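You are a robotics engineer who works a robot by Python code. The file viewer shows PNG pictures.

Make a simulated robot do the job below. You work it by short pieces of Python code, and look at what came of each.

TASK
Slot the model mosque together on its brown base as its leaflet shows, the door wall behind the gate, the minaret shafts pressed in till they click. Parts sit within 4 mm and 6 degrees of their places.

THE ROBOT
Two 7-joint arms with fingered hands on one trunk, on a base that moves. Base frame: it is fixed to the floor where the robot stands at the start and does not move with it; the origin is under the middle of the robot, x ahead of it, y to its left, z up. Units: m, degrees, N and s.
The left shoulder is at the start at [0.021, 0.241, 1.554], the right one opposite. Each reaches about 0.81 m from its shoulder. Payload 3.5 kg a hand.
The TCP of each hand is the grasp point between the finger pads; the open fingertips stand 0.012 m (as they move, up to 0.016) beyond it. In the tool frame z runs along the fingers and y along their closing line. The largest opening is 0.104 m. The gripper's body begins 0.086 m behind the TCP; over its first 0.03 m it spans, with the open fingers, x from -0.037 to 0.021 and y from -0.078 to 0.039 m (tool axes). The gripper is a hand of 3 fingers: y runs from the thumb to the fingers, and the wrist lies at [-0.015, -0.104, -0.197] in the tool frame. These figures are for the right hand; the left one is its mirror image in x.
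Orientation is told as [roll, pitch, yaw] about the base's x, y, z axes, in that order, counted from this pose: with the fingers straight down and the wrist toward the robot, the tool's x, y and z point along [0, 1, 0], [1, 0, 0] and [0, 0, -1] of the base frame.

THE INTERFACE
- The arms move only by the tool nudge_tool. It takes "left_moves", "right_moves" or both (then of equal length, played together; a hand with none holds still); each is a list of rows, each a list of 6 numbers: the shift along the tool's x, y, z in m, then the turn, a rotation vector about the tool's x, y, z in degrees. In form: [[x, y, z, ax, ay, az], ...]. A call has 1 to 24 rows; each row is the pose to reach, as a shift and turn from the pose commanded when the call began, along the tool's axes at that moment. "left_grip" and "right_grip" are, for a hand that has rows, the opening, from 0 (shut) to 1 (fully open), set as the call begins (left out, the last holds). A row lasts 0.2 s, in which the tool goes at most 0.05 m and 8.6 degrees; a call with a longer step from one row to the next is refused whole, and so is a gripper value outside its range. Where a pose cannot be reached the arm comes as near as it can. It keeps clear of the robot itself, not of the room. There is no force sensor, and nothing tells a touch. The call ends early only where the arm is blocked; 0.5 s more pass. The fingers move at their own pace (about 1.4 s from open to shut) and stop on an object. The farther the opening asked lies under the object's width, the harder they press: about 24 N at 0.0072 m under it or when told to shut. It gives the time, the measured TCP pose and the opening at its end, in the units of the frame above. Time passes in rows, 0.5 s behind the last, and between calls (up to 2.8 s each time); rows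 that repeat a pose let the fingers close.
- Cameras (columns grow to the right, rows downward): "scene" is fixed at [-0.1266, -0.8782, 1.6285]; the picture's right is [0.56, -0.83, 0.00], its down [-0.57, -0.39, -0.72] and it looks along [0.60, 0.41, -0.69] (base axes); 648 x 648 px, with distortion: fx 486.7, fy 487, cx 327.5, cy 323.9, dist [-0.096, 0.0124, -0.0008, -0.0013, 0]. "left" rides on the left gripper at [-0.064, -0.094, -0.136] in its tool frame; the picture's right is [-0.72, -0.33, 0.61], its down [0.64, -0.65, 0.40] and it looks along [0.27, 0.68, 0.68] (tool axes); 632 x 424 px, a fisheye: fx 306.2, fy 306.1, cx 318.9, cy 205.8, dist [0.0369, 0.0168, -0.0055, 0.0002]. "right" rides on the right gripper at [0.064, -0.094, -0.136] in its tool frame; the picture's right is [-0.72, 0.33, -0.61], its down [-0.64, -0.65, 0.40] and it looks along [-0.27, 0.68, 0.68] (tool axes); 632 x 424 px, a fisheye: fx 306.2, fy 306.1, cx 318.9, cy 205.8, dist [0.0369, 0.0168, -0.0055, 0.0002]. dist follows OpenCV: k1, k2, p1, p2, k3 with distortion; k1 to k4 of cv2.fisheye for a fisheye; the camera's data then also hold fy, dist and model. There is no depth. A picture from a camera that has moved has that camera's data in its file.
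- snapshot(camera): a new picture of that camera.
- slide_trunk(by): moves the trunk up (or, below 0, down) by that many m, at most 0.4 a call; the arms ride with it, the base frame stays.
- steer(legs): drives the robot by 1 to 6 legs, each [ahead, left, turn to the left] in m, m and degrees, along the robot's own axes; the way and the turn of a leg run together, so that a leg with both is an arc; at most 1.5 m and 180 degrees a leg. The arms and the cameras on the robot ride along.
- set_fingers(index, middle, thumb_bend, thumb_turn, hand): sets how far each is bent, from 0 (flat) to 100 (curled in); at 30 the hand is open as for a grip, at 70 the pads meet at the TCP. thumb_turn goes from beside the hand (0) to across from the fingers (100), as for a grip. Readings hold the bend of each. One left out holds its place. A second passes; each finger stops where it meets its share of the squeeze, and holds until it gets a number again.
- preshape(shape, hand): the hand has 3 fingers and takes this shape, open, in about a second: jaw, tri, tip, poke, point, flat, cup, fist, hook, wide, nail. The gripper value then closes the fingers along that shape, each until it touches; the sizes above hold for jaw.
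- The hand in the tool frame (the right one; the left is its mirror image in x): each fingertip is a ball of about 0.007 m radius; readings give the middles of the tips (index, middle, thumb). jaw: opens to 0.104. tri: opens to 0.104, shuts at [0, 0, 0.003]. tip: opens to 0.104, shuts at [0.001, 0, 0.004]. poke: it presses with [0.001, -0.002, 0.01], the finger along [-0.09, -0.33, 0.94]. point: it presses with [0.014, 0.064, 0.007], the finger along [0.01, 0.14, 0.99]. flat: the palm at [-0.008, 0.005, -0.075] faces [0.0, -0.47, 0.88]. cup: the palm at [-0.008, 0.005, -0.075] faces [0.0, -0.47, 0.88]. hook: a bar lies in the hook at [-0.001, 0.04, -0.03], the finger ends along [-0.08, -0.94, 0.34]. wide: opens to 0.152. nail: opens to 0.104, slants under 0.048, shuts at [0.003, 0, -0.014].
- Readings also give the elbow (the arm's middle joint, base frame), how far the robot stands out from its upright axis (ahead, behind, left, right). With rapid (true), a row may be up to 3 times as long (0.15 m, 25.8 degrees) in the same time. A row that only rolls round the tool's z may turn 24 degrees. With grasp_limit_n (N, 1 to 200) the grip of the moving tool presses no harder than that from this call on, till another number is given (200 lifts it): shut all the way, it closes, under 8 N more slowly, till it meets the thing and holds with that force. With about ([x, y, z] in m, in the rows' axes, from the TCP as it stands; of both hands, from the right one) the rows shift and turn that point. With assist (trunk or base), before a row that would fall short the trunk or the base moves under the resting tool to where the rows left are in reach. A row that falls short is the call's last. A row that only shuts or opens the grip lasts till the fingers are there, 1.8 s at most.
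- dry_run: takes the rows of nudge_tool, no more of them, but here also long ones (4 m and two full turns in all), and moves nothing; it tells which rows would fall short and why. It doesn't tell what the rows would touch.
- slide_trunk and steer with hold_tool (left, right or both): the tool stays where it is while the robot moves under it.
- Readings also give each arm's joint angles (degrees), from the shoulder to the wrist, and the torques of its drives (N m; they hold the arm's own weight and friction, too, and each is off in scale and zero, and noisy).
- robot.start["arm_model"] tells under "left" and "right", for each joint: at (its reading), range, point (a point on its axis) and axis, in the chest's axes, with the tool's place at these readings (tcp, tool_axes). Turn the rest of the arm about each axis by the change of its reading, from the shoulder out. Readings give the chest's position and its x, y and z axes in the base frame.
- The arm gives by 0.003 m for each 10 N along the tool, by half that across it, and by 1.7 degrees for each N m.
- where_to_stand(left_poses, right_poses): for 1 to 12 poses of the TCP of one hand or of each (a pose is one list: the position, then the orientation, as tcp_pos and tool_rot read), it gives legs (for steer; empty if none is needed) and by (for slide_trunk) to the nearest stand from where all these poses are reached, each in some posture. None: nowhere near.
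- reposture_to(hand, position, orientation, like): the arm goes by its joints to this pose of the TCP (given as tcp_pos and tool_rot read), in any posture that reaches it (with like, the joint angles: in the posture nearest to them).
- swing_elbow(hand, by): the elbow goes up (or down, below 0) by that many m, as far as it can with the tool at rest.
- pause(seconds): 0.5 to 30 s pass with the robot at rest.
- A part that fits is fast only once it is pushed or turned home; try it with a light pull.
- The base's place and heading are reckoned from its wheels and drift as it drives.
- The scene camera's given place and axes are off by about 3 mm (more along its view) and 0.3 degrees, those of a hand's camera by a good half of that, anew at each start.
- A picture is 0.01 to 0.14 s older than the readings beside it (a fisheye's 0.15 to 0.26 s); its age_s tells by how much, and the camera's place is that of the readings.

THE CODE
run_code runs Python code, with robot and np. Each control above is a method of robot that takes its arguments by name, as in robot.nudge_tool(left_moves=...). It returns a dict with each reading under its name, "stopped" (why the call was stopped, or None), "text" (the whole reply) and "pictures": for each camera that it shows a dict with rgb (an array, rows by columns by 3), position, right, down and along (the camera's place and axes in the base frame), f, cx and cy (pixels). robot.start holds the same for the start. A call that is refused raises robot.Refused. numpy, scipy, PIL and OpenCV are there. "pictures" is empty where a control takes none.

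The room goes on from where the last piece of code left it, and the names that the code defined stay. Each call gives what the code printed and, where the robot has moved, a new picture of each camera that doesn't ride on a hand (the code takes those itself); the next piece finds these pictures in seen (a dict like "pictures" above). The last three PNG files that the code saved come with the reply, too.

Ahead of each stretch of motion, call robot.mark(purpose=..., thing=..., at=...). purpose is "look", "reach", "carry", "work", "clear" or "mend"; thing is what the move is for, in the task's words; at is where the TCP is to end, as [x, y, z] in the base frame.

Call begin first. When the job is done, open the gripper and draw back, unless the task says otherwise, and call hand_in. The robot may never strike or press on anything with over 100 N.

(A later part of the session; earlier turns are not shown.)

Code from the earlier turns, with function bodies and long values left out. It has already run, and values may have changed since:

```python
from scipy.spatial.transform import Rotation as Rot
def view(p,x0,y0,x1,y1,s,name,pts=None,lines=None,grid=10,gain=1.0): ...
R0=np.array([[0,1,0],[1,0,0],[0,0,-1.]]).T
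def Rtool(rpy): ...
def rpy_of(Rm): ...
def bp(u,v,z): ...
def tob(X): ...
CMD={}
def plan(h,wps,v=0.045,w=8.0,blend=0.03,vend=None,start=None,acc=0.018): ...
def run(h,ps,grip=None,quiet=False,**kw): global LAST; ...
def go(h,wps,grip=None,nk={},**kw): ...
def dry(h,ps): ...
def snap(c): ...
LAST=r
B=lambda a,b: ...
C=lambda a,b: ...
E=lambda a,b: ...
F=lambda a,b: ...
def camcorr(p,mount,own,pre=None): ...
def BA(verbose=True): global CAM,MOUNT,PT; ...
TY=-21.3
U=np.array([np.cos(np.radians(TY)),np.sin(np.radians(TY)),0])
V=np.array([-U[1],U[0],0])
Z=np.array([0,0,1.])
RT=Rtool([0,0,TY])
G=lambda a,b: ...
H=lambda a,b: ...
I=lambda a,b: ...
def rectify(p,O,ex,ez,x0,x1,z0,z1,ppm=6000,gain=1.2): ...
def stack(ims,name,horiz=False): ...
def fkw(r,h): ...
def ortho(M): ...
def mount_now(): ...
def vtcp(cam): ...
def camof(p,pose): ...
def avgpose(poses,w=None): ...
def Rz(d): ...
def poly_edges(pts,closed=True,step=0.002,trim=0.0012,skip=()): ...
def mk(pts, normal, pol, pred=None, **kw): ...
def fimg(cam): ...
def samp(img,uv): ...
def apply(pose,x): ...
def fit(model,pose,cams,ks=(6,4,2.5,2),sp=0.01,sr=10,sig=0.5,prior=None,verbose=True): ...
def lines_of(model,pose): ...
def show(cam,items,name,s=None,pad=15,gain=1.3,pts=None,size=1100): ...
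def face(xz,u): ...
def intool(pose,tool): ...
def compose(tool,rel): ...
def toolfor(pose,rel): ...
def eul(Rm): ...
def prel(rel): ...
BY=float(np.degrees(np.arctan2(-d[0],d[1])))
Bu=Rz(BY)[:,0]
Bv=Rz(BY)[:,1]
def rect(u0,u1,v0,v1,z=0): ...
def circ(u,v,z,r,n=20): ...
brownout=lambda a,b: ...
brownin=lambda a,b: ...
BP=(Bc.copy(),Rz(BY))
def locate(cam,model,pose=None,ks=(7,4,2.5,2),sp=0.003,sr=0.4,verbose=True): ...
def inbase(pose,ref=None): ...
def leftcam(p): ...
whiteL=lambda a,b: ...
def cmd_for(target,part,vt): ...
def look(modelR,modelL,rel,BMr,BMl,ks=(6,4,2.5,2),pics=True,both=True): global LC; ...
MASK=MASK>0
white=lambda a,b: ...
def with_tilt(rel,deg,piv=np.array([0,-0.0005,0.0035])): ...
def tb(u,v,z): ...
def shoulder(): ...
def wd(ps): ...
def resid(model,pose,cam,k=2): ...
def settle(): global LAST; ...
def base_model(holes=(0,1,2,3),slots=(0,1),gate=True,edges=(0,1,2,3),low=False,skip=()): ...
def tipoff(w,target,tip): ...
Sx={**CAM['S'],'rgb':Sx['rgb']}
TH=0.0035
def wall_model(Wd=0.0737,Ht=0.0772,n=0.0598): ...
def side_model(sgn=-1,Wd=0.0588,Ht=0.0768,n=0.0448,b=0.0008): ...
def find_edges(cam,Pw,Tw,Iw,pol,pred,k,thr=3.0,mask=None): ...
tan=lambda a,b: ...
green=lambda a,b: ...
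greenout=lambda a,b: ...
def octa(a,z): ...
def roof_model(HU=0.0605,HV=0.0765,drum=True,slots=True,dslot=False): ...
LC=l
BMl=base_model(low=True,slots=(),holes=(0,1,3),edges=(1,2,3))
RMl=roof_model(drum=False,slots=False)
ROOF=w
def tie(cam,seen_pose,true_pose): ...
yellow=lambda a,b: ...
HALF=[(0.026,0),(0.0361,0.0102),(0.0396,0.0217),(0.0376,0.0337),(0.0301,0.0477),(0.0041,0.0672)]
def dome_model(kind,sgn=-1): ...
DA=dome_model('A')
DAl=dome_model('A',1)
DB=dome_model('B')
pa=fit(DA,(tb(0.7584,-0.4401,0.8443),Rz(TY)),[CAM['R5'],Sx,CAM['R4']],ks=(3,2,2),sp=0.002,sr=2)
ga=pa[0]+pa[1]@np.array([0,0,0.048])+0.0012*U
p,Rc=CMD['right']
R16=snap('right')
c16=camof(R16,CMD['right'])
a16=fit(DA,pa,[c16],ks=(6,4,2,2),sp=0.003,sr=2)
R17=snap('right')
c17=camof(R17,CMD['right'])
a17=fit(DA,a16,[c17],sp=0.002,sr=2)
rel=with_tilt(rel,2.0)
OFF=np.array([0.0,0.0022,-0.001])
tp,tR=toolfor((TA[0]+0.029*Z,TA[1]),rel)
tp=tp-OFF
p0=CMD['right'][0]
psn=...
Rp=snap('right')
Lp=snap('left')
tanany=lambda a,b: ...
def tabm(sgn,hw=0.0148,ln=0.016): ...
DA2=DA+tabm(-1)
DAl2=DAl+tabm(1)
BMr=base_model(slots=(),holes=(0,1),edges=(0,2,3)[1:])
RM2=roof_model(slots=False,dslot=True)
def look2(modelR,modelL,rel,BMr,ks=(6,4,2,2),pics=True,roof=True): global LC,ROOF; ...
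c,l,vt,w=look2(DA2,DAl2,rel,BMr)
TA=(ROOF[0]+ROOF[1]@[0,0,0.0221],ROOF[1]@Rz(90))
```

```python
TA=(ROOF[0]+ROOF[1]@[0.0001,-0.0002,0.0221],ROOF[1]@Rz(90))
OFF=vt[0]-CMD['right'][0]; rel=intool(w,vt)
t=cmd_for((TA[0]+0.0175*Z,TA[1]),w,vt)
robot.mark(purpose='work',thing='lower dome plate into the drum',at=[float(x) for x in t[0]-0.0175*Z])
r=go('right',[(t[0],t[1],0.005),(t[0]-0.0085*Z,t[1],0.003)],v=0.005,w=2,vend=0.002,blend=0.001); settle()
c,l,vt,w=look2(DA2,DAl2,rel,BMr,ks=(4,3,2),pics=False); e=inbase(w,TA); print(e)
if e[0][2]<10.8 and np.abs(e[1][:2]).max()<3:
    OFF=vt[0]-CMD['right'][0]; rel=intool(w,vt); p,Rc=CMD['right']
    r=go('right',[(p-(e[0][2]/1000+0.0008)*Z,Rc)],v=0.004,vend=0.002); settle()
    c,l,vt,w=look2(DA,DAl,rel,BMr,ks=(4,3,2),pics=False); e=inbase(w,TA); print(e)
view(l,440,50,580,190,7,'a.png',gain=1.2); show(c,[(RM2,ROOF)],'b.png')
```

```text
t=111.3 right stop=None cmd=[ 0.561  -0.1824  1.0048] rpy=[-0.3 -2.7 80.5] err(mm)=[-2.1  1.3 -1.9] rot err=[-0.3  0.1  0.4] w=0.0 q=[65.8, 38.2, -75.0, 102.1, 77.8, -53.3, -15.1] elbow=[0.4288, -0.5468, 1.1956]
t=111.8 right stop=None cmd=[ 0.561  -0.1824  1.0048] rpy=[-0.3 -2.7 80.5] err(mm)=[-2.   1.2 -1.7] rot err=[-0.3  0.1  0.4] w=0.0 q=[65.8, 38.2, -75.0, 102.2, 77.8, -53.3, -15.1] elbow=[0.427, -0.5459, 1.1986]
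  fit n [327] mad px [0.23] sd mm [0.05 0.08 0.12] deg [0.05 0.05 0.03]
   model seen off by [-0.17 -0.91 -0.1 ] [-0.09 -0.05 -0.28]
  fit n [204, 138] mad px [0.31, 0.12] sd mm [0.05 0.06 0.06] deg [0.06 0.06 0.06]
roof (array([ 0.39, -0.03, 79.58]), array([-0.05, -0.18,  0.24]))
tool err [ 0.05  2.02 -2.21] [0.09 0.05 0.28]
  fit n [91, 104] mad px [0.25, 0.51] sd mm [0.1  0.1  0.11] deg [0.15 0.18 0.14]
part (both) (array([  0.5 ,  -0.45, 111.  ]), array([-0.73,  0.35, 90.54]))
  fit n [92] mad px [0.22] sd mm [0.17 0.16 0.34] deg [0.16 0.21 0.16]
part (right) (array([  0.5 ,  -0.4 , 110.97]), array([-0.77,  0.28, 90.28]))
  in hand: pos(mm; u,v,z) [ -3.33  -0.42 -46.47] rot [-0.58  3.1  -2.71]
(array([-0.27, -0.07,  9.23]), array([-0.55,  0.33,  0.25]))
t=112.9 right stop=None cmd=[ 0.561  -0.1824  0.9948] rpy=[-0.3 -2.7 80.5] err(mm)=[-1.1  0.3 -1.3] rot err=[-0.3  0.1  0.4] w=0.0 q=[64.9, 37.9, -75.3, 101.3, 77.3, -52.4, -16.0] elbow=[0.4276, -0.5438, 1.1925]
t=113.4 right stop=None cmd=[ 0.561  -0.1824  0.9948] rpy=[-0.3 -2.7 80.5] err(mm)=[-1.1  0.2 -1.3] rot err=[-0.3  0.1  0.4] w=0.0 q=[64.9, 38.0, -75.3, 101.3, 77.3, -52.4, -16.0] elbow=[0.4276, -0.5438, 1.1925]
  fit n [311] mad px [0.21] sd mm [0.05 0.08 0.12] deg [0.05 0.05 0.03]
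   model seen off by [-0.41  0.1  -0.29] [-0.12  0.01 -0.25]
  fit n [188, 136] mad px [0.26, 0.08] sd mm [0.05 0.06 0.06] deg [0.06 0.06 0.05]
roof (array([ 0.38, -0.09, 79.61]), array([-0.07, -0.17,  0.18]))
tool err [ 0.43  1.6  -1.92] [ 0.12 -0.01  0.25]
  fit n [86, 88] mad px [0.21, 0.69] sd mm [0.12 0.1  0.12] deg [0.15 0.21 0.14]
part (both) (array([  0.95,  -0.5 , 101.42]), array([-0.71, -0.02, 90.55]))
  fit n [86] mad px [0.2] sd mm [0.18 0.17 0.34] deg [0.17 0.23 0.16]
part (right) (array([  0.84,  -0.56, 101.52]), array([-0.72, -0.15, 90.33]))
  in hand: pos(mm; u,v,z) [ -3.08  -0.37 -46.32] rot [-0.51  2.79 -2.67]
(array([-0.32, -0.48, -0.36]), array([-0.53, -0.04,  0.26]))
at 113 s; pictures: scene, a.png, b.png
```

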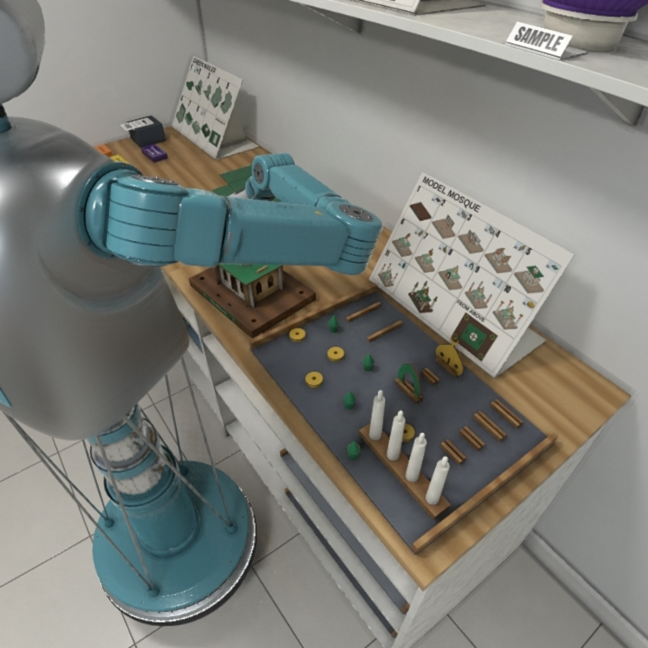

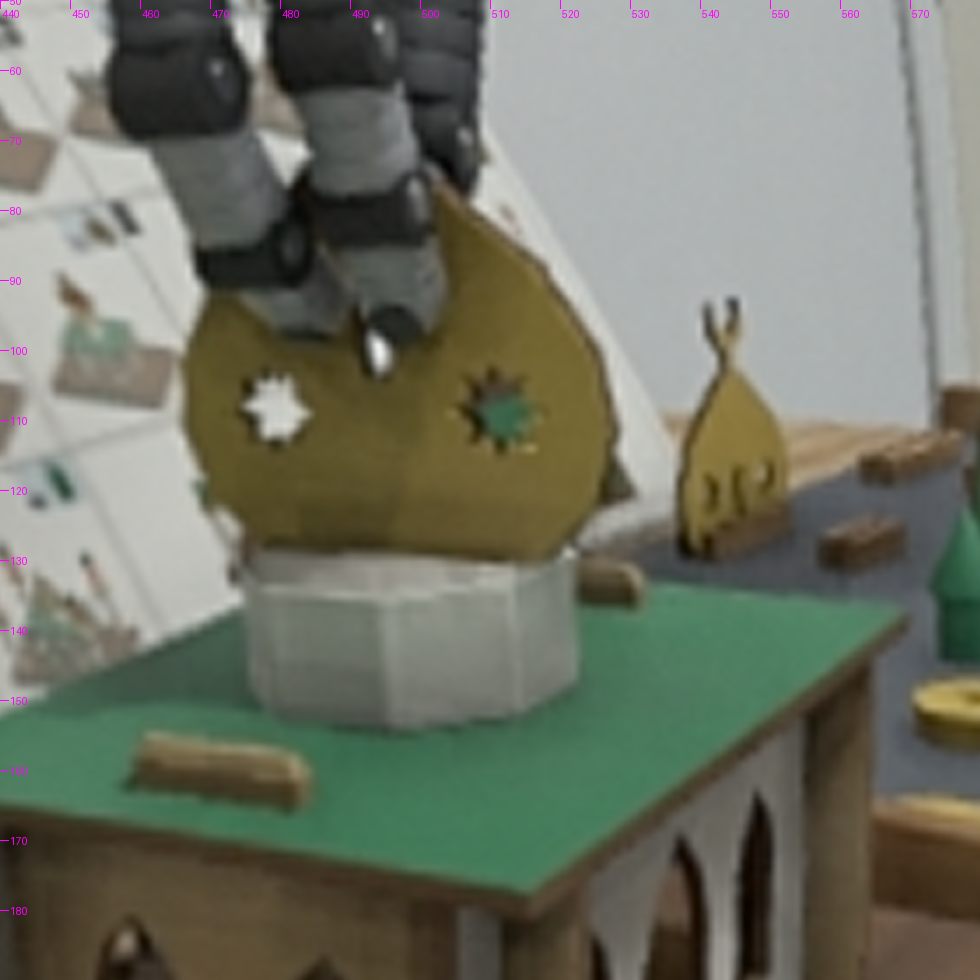

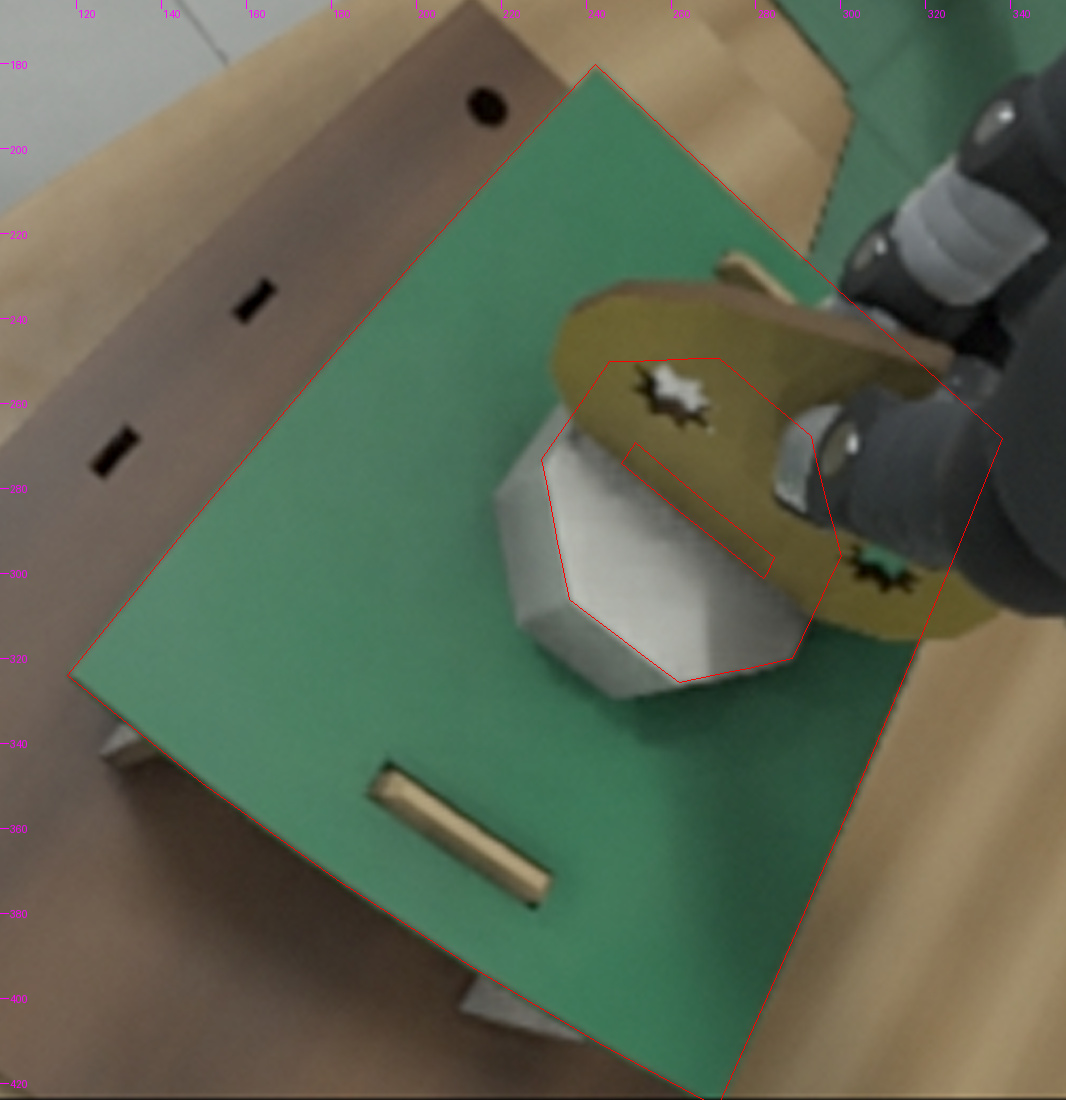

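```python
DOMEA=w
pb=fit([[dict(DB[0])]]*3,(tb(0.8131,-0.4402,0.8283),Rz(TY)),[CAM['R5'],Sx,CAM['R4']],ks=(2,2),sp=0.0015,sr=2); print(pb[0]@U,pb[0]@V,pb[0][2],eul(pb[1]))
RB=Rz(TY)@Rot.from_euler('x',20,degrees=True).as_matrix()@R0
gb=pb[0]+pb[1]@np.array([0,-0.0185,0.041])-RB@np.array([0,0,0.0035])+0.0012*U; print(gb,rpy_of(RB))
robot.mark(purpose='clear',thing='lower dome plate',at=[float(x) for x in CMD['right'][0]+0.045*Z])
r=run('right',[CMD['right']],grip=0.2)
robot.mark(purpose='reach',thing='crescent dome plate',at=[float(x) for x in gb])
p,Rc=CMD['right']
psn=plan('right',[(p+0.03*Z,Rc,0.02),(p+0.052*Z,Rc),(tb(0.73,-0.25,1.02),Rtool([8,0,25])),(gb+0.105*Z-0.02*V-0.01*U,RB),(gb+0.04*Z-0.008*V,RB,0.025),(gb,RB,0.012)],blend=0.05)
print(len(psn),wd(psn)); dry('right',psn)
r=run('right',psn); settle()
R18=snap('right'); c18=camof(R18,CMD['right'])
DBu=[mk(face([(0.00225,0.016),(0.00225,0.031),(-0.00225,0.031),(-0.00225,0.016)][::-1],-TH/2),(-1,0,0),'first',yellow,closed=False,step=0.0015),mk(face([(-x,z) for x,z in HALF[:0:-1]],-TH/2),(-1,0,0),'first',yellow,closed=False,step=0.0015),mk(face(HALF[1:],-TH/2),(-1,0,0),'first',yellow,closed=False,step=0.0015)]
b18=fit(DBu,pb,[c18],ks=(6,4,2,2),sp=0.002,sr=1.5); print((b18[0]-pb[0])*1000,eul(b18[1])); prel(intool((b18[0]+b18[1]@[0,-0.0185,0.041],b18[1]),CMD['right']))
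view(R18,0,0,632,424,2,'a.png',gain=1.2,grid=20); show(c18,[(DB,b18)],'b.png',pad=30)
```

```text
fit n [144, 130, 118] mad px [0.23, 0.13, 0.5] sd mm [0.35 0.17 0.36] deg [0.33 0.3  0.21]
0.8125911077209468 -0.4407424865551564 0.829174262273279 [  0.0435  -0.2074 -21.1479]
[ 0.5908 -0.7246  0.8734] [ 20.    0.  -21.3]
t=114.8 right stop=None cmd=[ 0.561  -0.1824  0.9948] rpy=[-0.3 -2.7 80.5] err(mm)=[-1.1  0.1 -1.4] rot err=[-0.3  0.1  0.4] w=0.0197 q=[64.9, 38.0, -75.3, 101.3, 77.3, -52.4, -16.0] elbow=[0.4276, -0.5438, 1.1925]
21 [0.41 0.4  0.39 0.38 0.37 0.36 0.36 0.37 0.38 0.38 0.4  0.41 0.42 0.44 0.46 0.48 0.49 0.5  0.51 0.51 0.52]
every row is in reach
right fingertips at the last pose, as now bent (base frame): [[0.609, -0.725, 0.871], [0.603, -0.74, 0.866], [0.574, -0.718, 0.87]]
t=119.3 right stop=None cmd=[ 0.5908 -0.7246  0.8734] rpy=[ 20.    0.  -21.3] err(mm)=[ 0.2 -1.6 -0.1] rot err=[0.  0.  0.1] w=0.0202 q=[34.8, 79.6, -76.1, 66.1, 160.7, -11.2, -38.9] elbow=[0.2667, -0.6956, 1.24]
t=119.8 right stop=None cmd=[ 0.5908 -0.7246  0.8734] rpy=[ 20.    0.  -21.3] err(mm)=[-0.  -1.6 -0.2] rot err=[-0.  -0.1  0.2] w=0.0202 q=[34.9, 79.6, -76.2, 66.1, 160.5, -11.1, -38.8] elbow=[0.2667, -0.6956, 1.24]
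  fit n [87] mad px [0.27] sd mm [0.43 0.2  0.57] deg [0.39 0.36 0.26]
[1.0028 1.0711 0.5761] [  0.4998   1.1487 -21.7783]
  in hand: pos(mm; u,v,z) [ 0.11  1.11 -3.46] rot [-19.5    0.92  -0.84]
at 120 s; pictures: scene, a.png, b.png
```

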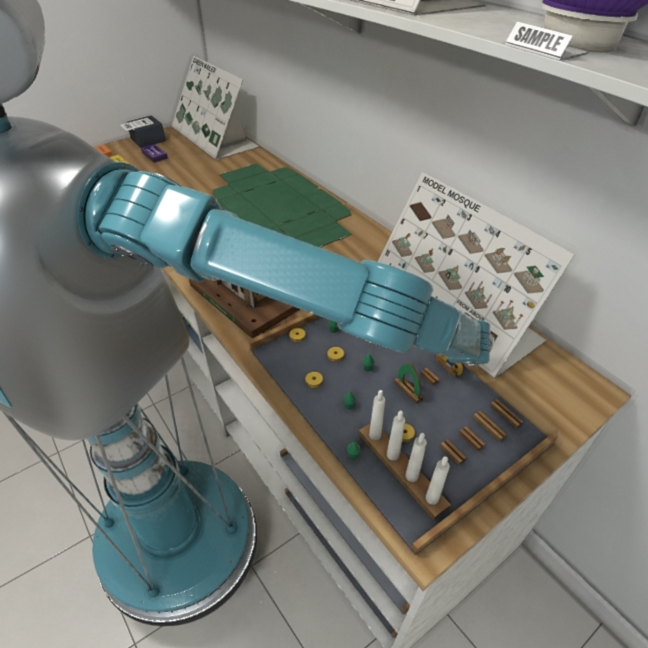

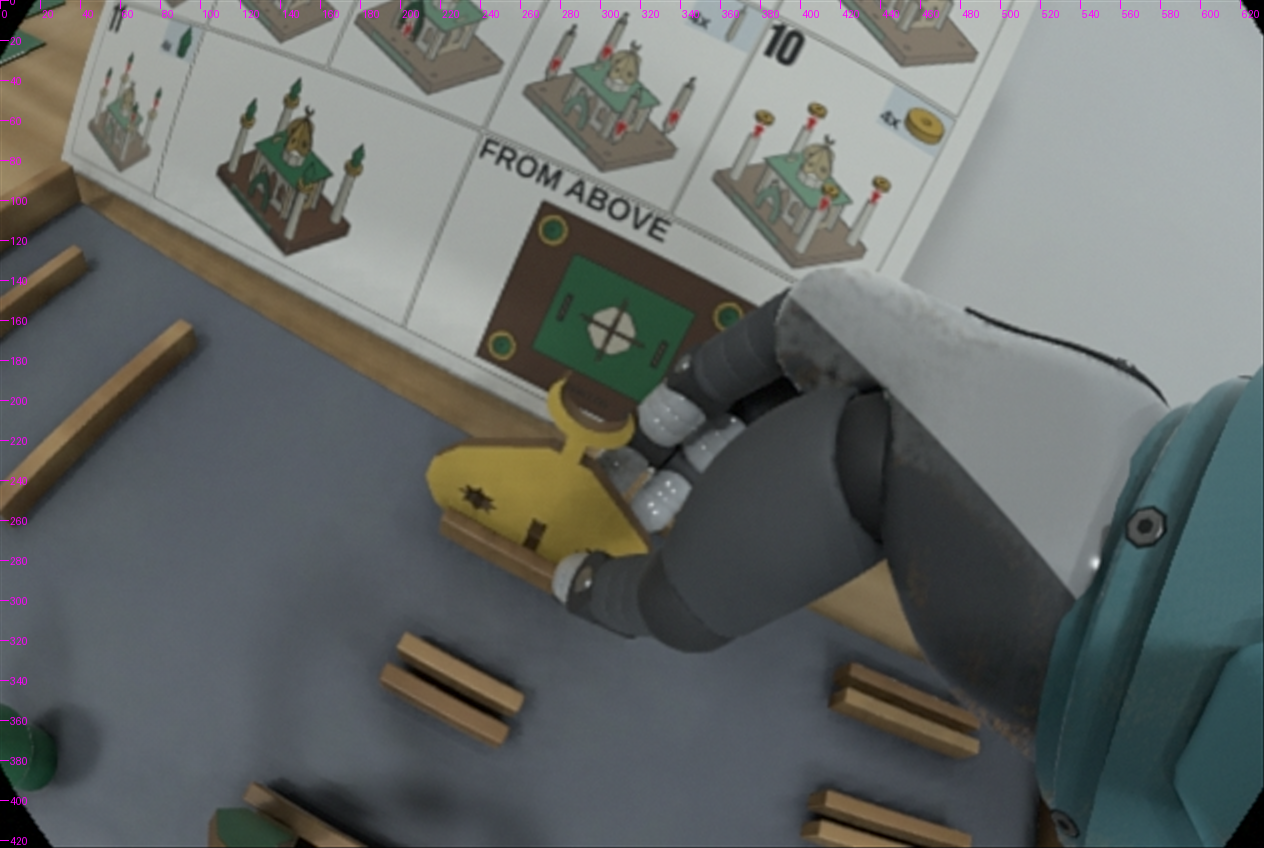

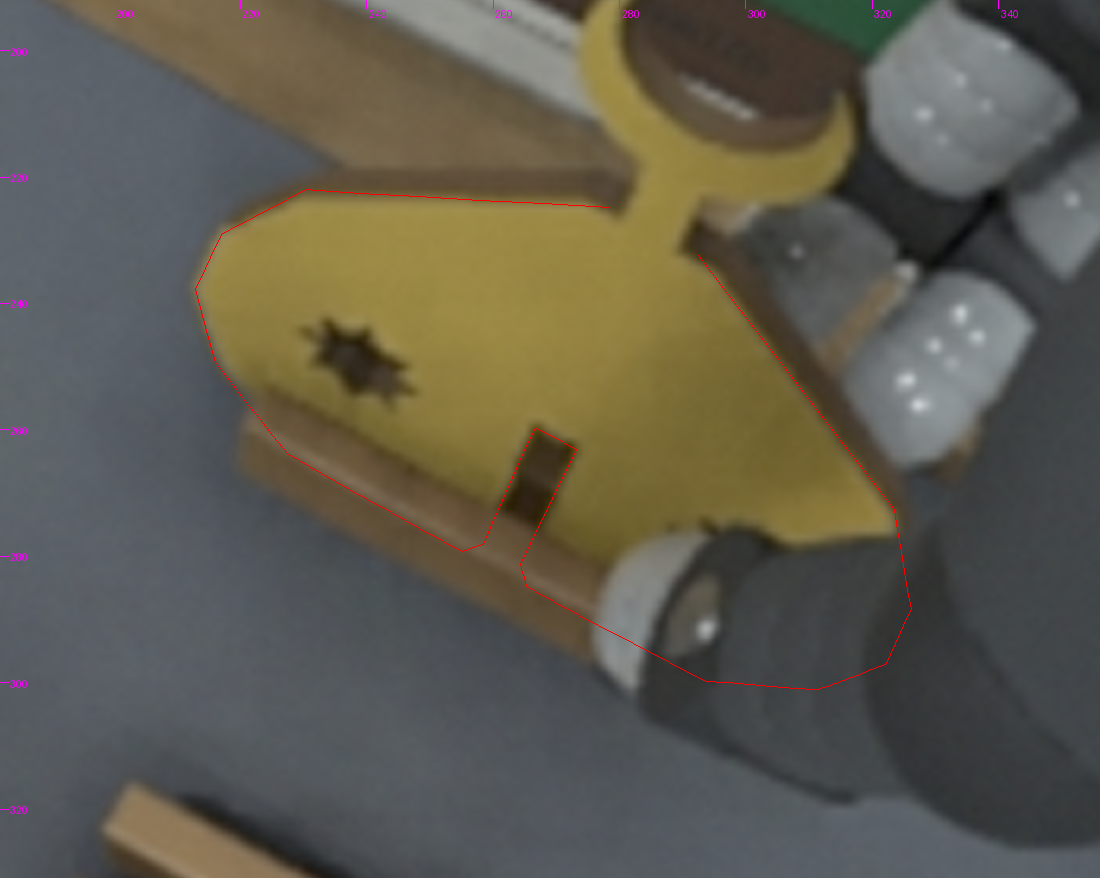

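```python
r=run('right',[CMD['right']],grip=0,grasp_limit_n=14); print(LAST['right_fingertips'])
R19=snap('right'); c19=camof(R19,CMD['right'])
b19=fit(DBu,b18,[c19],sp=0.002,sr=2); rel=intool(b19,CMD['right']); prel(rel)
OFF=np.array([-0.0015,0.001,-0.002])
TB=(TA[0].copy(),ROOF[1].copy())
tp,tR=toolfor((TB[0]+0.083*Z,TB[1]),rel); tp=tp-OFF; print(tp,rpy_of(tR))
p0=CMD['right'][0]
psn=plan('right',[(p0+0.025*Z,RB,0.015),(p0+0.12*Z-0.01*U,RB),(tb(0.735,-0.24,1.07),None),(np.r_[tp[:2],1.092]-0.05*Bv+0.015*Bu,tR),(np.r_[tp[:2],1.09],tR,0.025),(tp,tR,0.012)],blend=0.06)
print(len(psn),wd(psn)); dry('right',psn); print(tob([p for p,_ in psn[-8:]]))
```

```text
t=121.1 right stop=None cmd=[ 0.5908 -0.7246  0.8734] rpy=[ 20.    0.  -21.3] err(mm)=[ 0.4 -2.1 -0.4] rot err=[-0.  -0.1  0.2] w=0.0002 q=[34.8, 79.5, -76.1, 65.9, 160.6, -11.2, -38.9] elbow=[0.2667, -0.6956, 1.24]
[[0.0066, 0.0048, 0.0045], [-0.012, 0.006, 0.0036], [0.0002, -0.0081, 0.0036]]
  fit n [74] mad px [0.24] sd mm [0.43 0.23 0.57] deg [0.46 0.35 0.32]
  in hand: pos(mm; u,v,z) [  0.34   4.87 -48.56] rot [-19.99  -3.18   1.57]
[ 0.5605 -0.2034  1.0758] [ 19.867    3.3576 -12.7004]
18 [0.51 0.5  0.48 0.46 0.42 0.39 0.37 0.34 0.33 0.31 0.3  0.29 0.28 0.29 0.3  0.31 0.31 0.32]
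every row is in reach
right fingertips at the last pose, as now bent (base frame): [[0.566, -0.198, 1.072], [0.562, -0.213, 1.067], [0.551, -0.201, 1.072]]
[[ 0.0786 -0.2302  0.2313]
 [ 0.0634 -0.1897  0.2353]
 [ 0.0482 -0.1491  0.2393]
 [ 0.033  -0.1086  0.2433]
 [ 0.0189 -0.0694  0.2462]
 [ 0.0104 -0.0423  0.2457]
 [ 0.0045 -0.0225  0.2418]
 [ 0.0043 -0.0219  0.2307]]
at 121 s; pictures: scene
```

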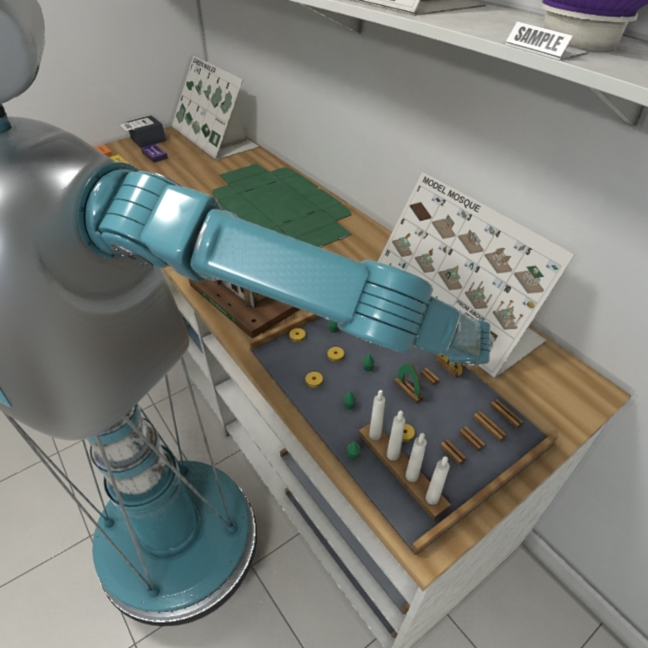

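```python
rel=with_tilt(rel,2.0)
tp,tR=toolfor((TB[0]+0.083*Z,TB[1]),rel); tp=tp-OFF
psn=plan('right',[(p0+0.025*Z,RB,0.015),(p0+0.12*Z-0.01*U,RB),(tb(0.735,-0.24,1.07),None),(np.r_[tp[:2],1.092]-0.05*Bv+0.015*Bu,tR),(np.r_[tp[:2],1.09],tR,0.025),(tp,tR,0.012)],blend=0.06)
dry('right',psn)
robot.mark(purpose='carry',thing='crescent dome plate',at=[float(x) for x in tp-0.083*Z])
r=run('right',psn); settle(); print(LAST['right_fingertips'])
Rp=snap('right'); Lp=snap('left')
view(Rp,0,0,632,424,2,'a.png',gain=1.2,grid=20); view(Lp,420,0,600,190,6,'b.png',gain=1.2,grid=20)
```

```text
every row is in reach
right fingertips at the last pose, as now bent (base frame): [[0.566, -0.198, 1.073], [0.562, -0.214, 1.067], [0.551, -0.201, 1.071]]
t=125.2 right stop=None cmd=[ 0.5602 -0.2033  1.0759] rpy=[ 19.8  -1.5 -14.5] err(mm)=[-2.9 -0.2 -1.5] rot err=[-0.2  0.2  0.3] w=0.0001 q=[64.0, 33.9, -71.1, 128.6, 28.3, -99.5, 106.7] elbow=[0.4325, -0.5244, 1.183]
t=125.7 right stop=None cmd=[ 0.5602 -0.2033  1.0759] rpy=[ 19.8  -1.5 -14.5] err(mm)=[-2.8  0.  -1.2] rot err=[-0.1  0.1  0.3] w=0.0001 q=[64.0, 34.0, -71.0, 128.6, 28.4, -99.4, 106.7] elbow=[0.4309, -0.5251, 1.1837]
[[0.0066, 0.0048, 0.0045], [-0.012, 0.006, 0.0036], [0.0002, -0.0081, 0.0036]]
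at 126 s; pictures: scene, a.png, b.png
```

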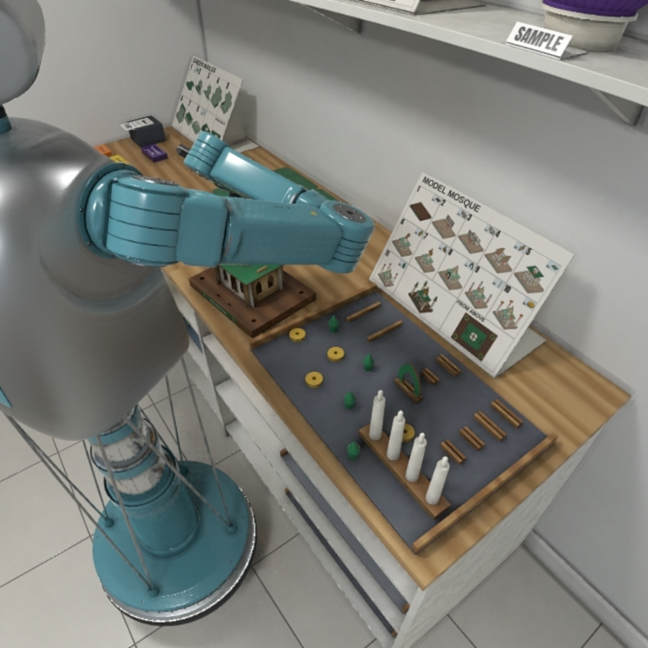

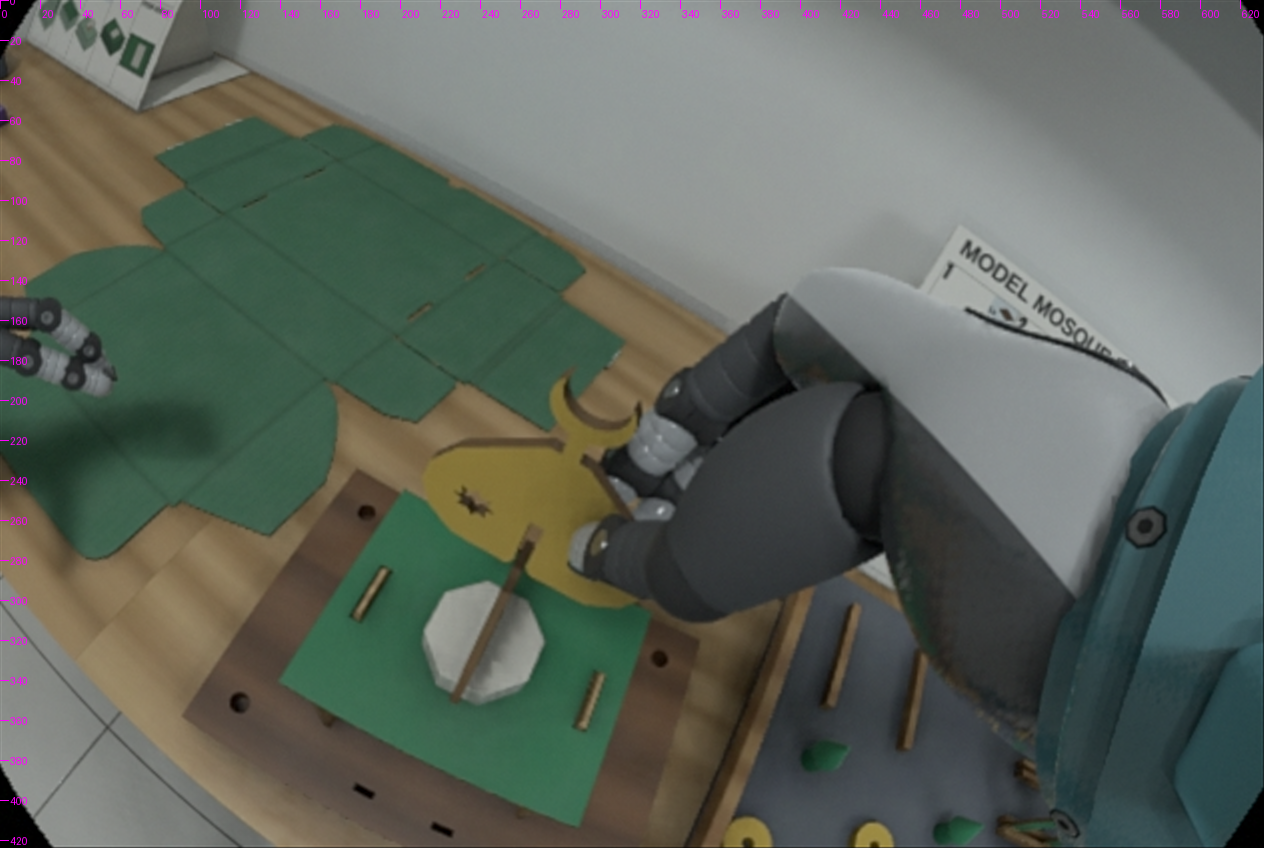

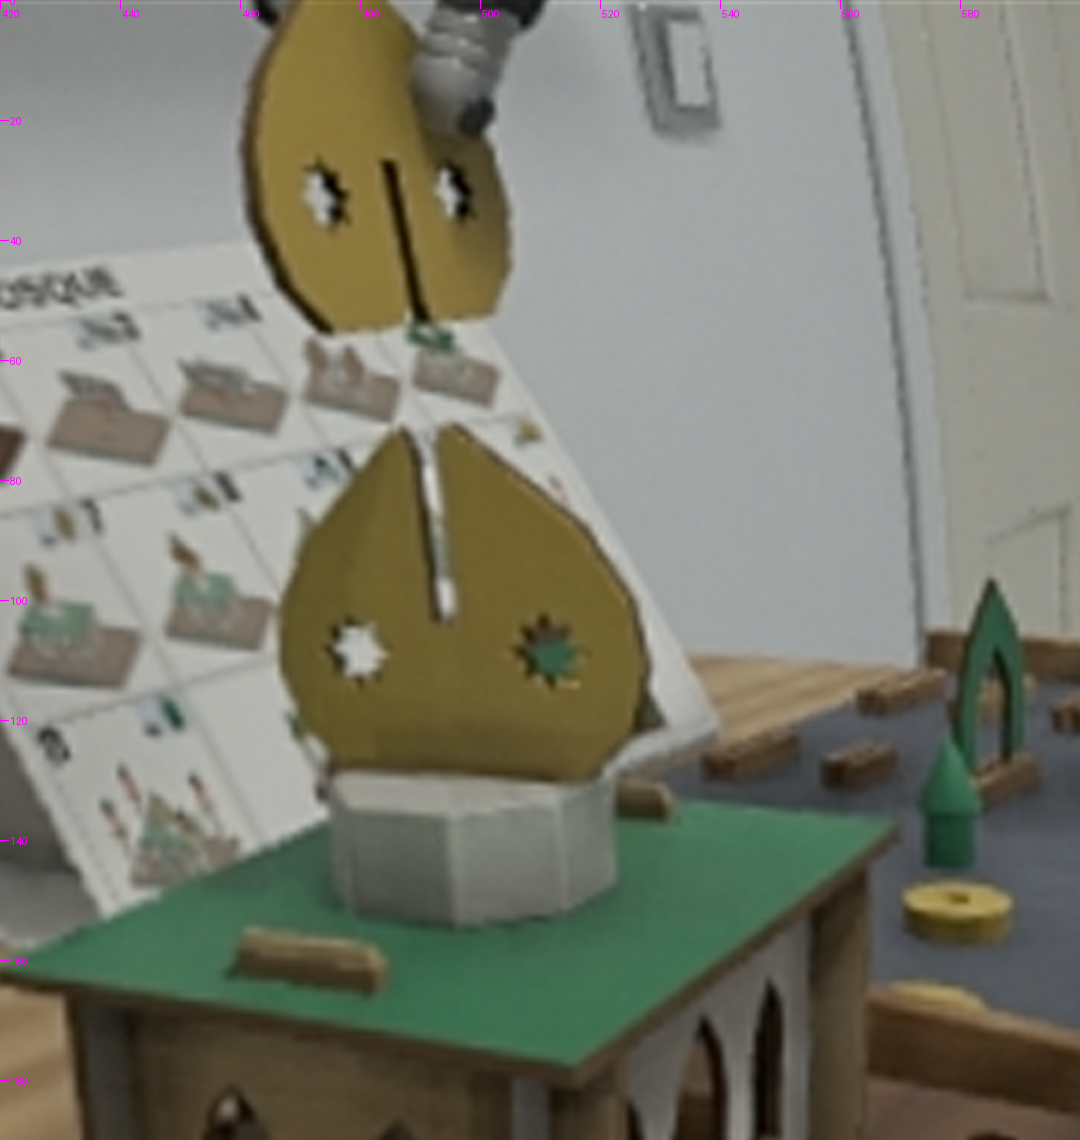

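```python
BMr=base_model(slots=(),holes=(0,2,3),edges=(2,)); RM2=roof_model(slots=False,drum=False)
c,l,vt,w=look2(DB,DB,rel,BMr,ks=(7,4,2,2),pics=False)
brownband=lambda a,b:(a[:,0]>a[:,2]*1.2)&(a[:,1]<0.85*a[:,0])
fr=[(x,z) for x,z in HALF[2:]]  # rim towards the robot
rimA=[mk([( TH/2,x,z) for x,z in fr],(0,0,1),0,brownband,closed=False,step=0.002),mk([(-TH/2,x,z) for x,z in fr[::-1]],(0,0,1),0,brownband,closed=False,step=0.002)]
for e,sg in zip(rimA,(-1,1)): e['I']=np.tile([sg,0,0.],(len(e['P']),1))
DOMEA=fit([rimA,DAl],DOMEA,[c,l],ks=(2,2,1.5),sp=0.001,sr=np.array([3,1,2])); print('A',inbase(DOMEA))
print('A slot top',tob(DOMEA[0]+DOMEA[1]@[0,0,0.065])*1000,'A slot bottom',tob(DOMEA[0]+DOMEA[1]@[0,0,0.03])*1000)
print('B slot mouth',tob(w[0])*1000,'B slot top',tob(w[0]+w[1]@[0,0,0.031])*1000)
show(c,[(rimA,DOMEA),(DB,w)],'a.png'); show(l,[(DAl,DOMEA),(DB,w)],'b.png')
```

```text
fit n [264] mad px [0.16] sd mm [0.1  0.07 0.21] deg [0.07 0.07 0.04]
   model seen off by [ 2.41  1.46 -1.15] [ 0.33 -0.4  -0.23]
  fit n [145, 138] mad px [0.12, 0.06] sd mm [0.06 0.06 0.07] deg [0.06 0.06 0.06]
roof (array([ 0.39, -0.11, 79.5 ]), array([ 0.04, -0.12,  0.24]))
tool err [-2.21  0.86 -0.69] [-0.33  0.4   0.23]
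  fit n [144, 135] mad px [0.45, 0.54] sd mm [0.08 0.11 0.11] deg [0.24 0.16 0.12]
part (both) (array([  0.23,  -0.27, 185.85]), array([ 0.54,  2.11, -2.28]))
  fit n [144] mad px [0.22] sd mm [0.19 0.1  0.4 ] deg [0.23 0.18 0.14]
part (right) (array([ -0.26,  -0.18, 187.55]), array([ 0.69,  1.53, -2.11]))
  in hand: pos(mm; u,v,z) [ -2.99   5.35 -48.74] rot [-18.92   2.95  -1.61]
  fit n [38, 158] mad px [0.21, 0.35] sd mm [0.2  0.29 0.11] deg [0.31 0.29 0.22]
A (array([ -0.37,   0.66, 101.32]), array([ 0.39, -0.49, 91.54]))
A slot top [[  0.0841   0.1078 166.3157]] A slot bottom [[ -0.1616   0.4034 131.3178]]
B slot mouth [[  0.2281  -0.2685 185.847 ]] B slot top [[  1.3543  -0.6035 216.8247]]
at 126 s; pictures: a.png, b.png
```

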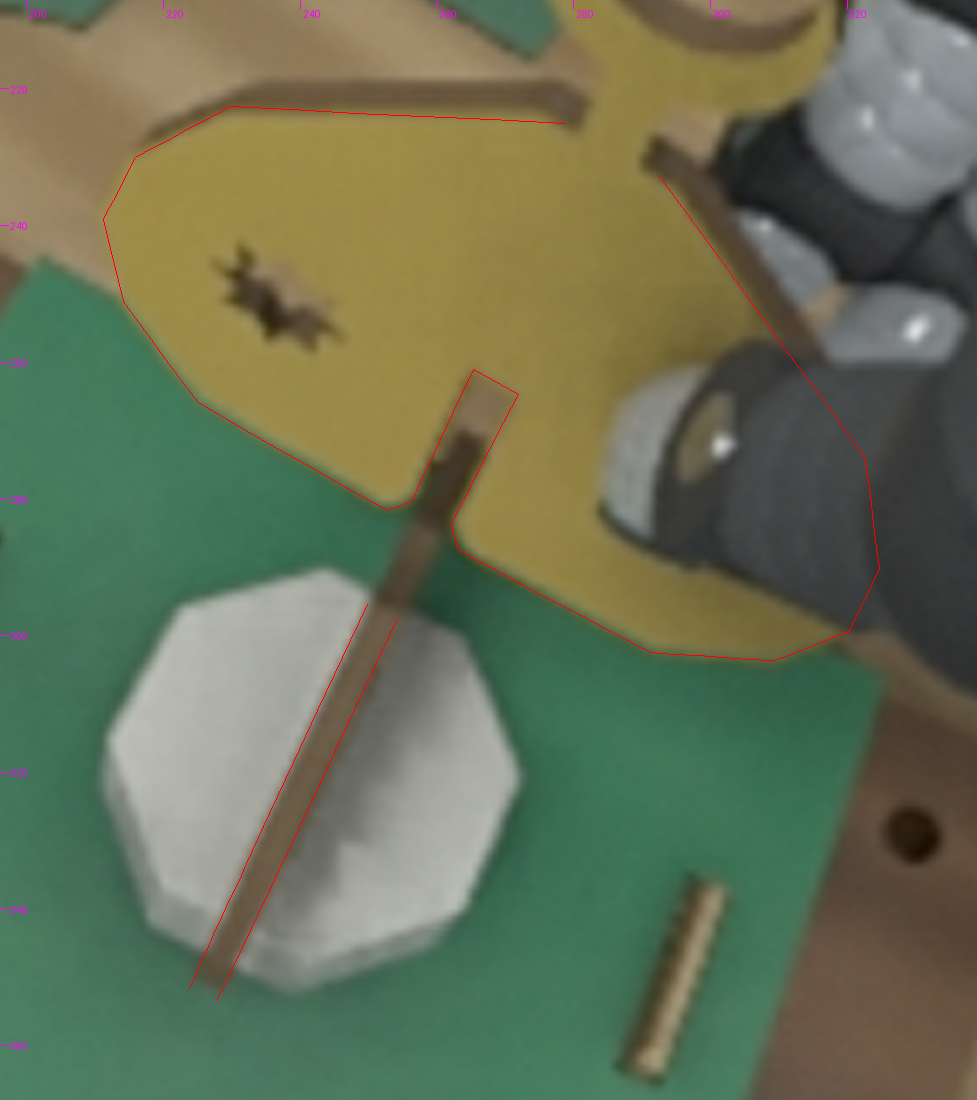

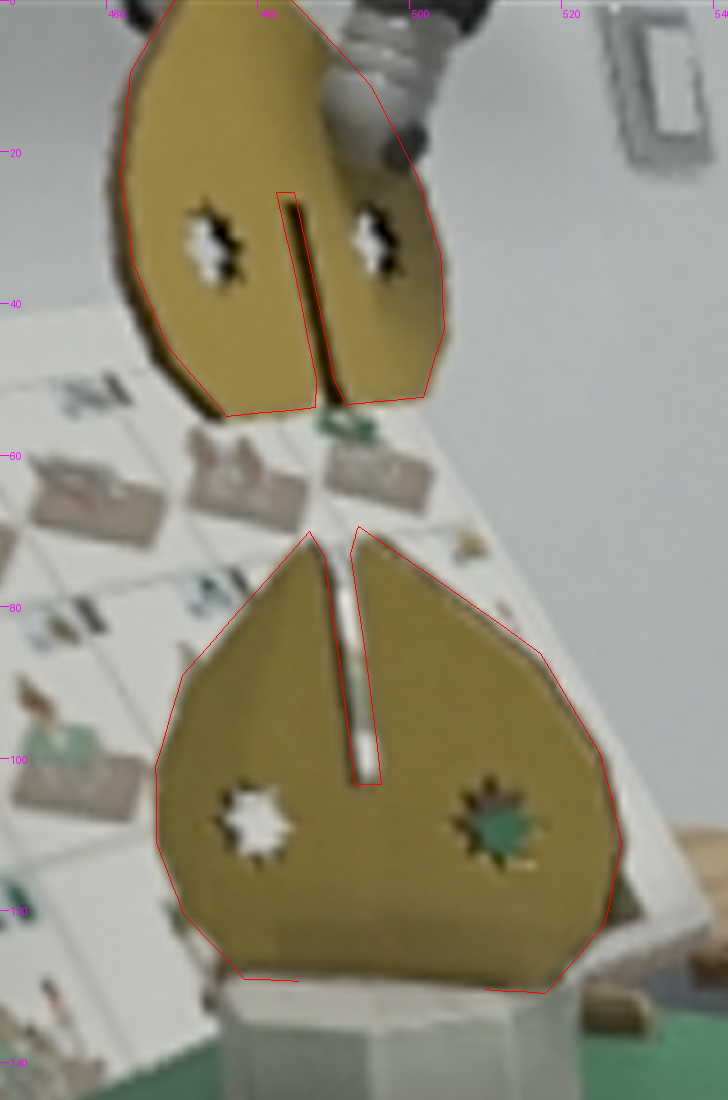

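```python
TB=(bp(0.0,0.0003,0.1014),Rz(BY+1.2))
OFF=vt[0]-CMD['right'][0]; rel=intool(w,vt)
t=cmd_for((TB[0]+0.071*Z,TB[1]),w,vt)
robot.mark(purpose='work',thing='crescent dome plate across the lower one',at=[float(x) for x in t[0]-0.071*Z])
r=go('right',[(t[0],t[1],0.005),(t[0]-0.008*Z,t[1],0.004),(t[0]-0.030*Z,t[1],0.008)],v=0.008,w=2.5,vend=0.003,blend=0.002); settle()
DBl=[mk(face([(-x,z) for x,z in HALF[::-1]]+[(-0.006,0)],-TH/2),(-1,0,0),'first',yellow,closed=False,step=0.0015)]
c,l,vt,w=look2(DB,DBl,rel,BMr,ks=(4,3,2),pics=False); e=inbase(w,TB); print(e)
show(c,[(DB,w)],'a.png',pad=40); view(l,440,10,560,150,8,'b.png',lines=lines_of(DBl,w),gain=1.2)
```

```text
t=127.5 right stop=None cmd=[ 0.5599 -0.2022  1.0327] rpy=[ 19.3  -3.6 -10.9] err(mm)=[-1.1 -1.4 -0.5] rot err=[-0.2 -0.1 -0.2] w=0.0002 q=[59.2, 35.5, -75.6, 126.6, 19.9, -92.1, 104.8] elbow=[0.4178, -0.5339, 1.1666]
t=128.0 right stop=None cmd=[ 0.5599 -0.2022  1.0327] rpy=[ 19.3  -3.6 -10.9] err(mm)=[-1.1 -1.3 -0.4] rot err=[-0.1 -0.2 -0.2] w=0.0002 q=[59.2, 35.6, -75.6, 126.6, 19.9, -92.0, 104.8] elbow=[0.4178, -0.5339, 1.1666]
  fit n [243] mad px [0.13] sd mm [0.1  0.06 0.16] deg [0.06 0.06 0.04]
   model seen off by [-0.61  1.4   0.41] [ 0.28 -0.25  0.02]
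  fit n [133, 138] mad px [0.08, 0.08] sd mm [0.06 0.06 0.07] deg [0.06 0.06 0.06]
roof (array([ 0.4 , -0.11, 79.5 ]), array([ 0.05, -0.13,  0.25]))
tool err [-0.8   0.37 -0.98] [-0.28  0.25 -0.02]
  fit n [144, 64] mad px [0.27, 0.42] sd mm [0.11 0.11 0.15] deg [0.25 0.14 0.15]
part (both) (array([  2.39,   0.79, 141.34]), array([ 1.2 , -0.46,  1.73]))
  fit n [142] mad px [0.26] sd mm [0.22 0.12 0.43] deg [0.26 0.19 0.14]
part (right) (array([  1.05,   0.29, 143.88]), array([ 0.56, -0.93,  1.18]))
  in hand: pos(mm; u,v,z) [ -2.29   5.6  -49.73] rot [-17.78   2.87  -0.78]
(array([ 2.4 ,  0.44, 39.94]), array([ 1.2 , -0.46,  0.53]))
at 128 s; pictures: scene, a.png, b.png
```

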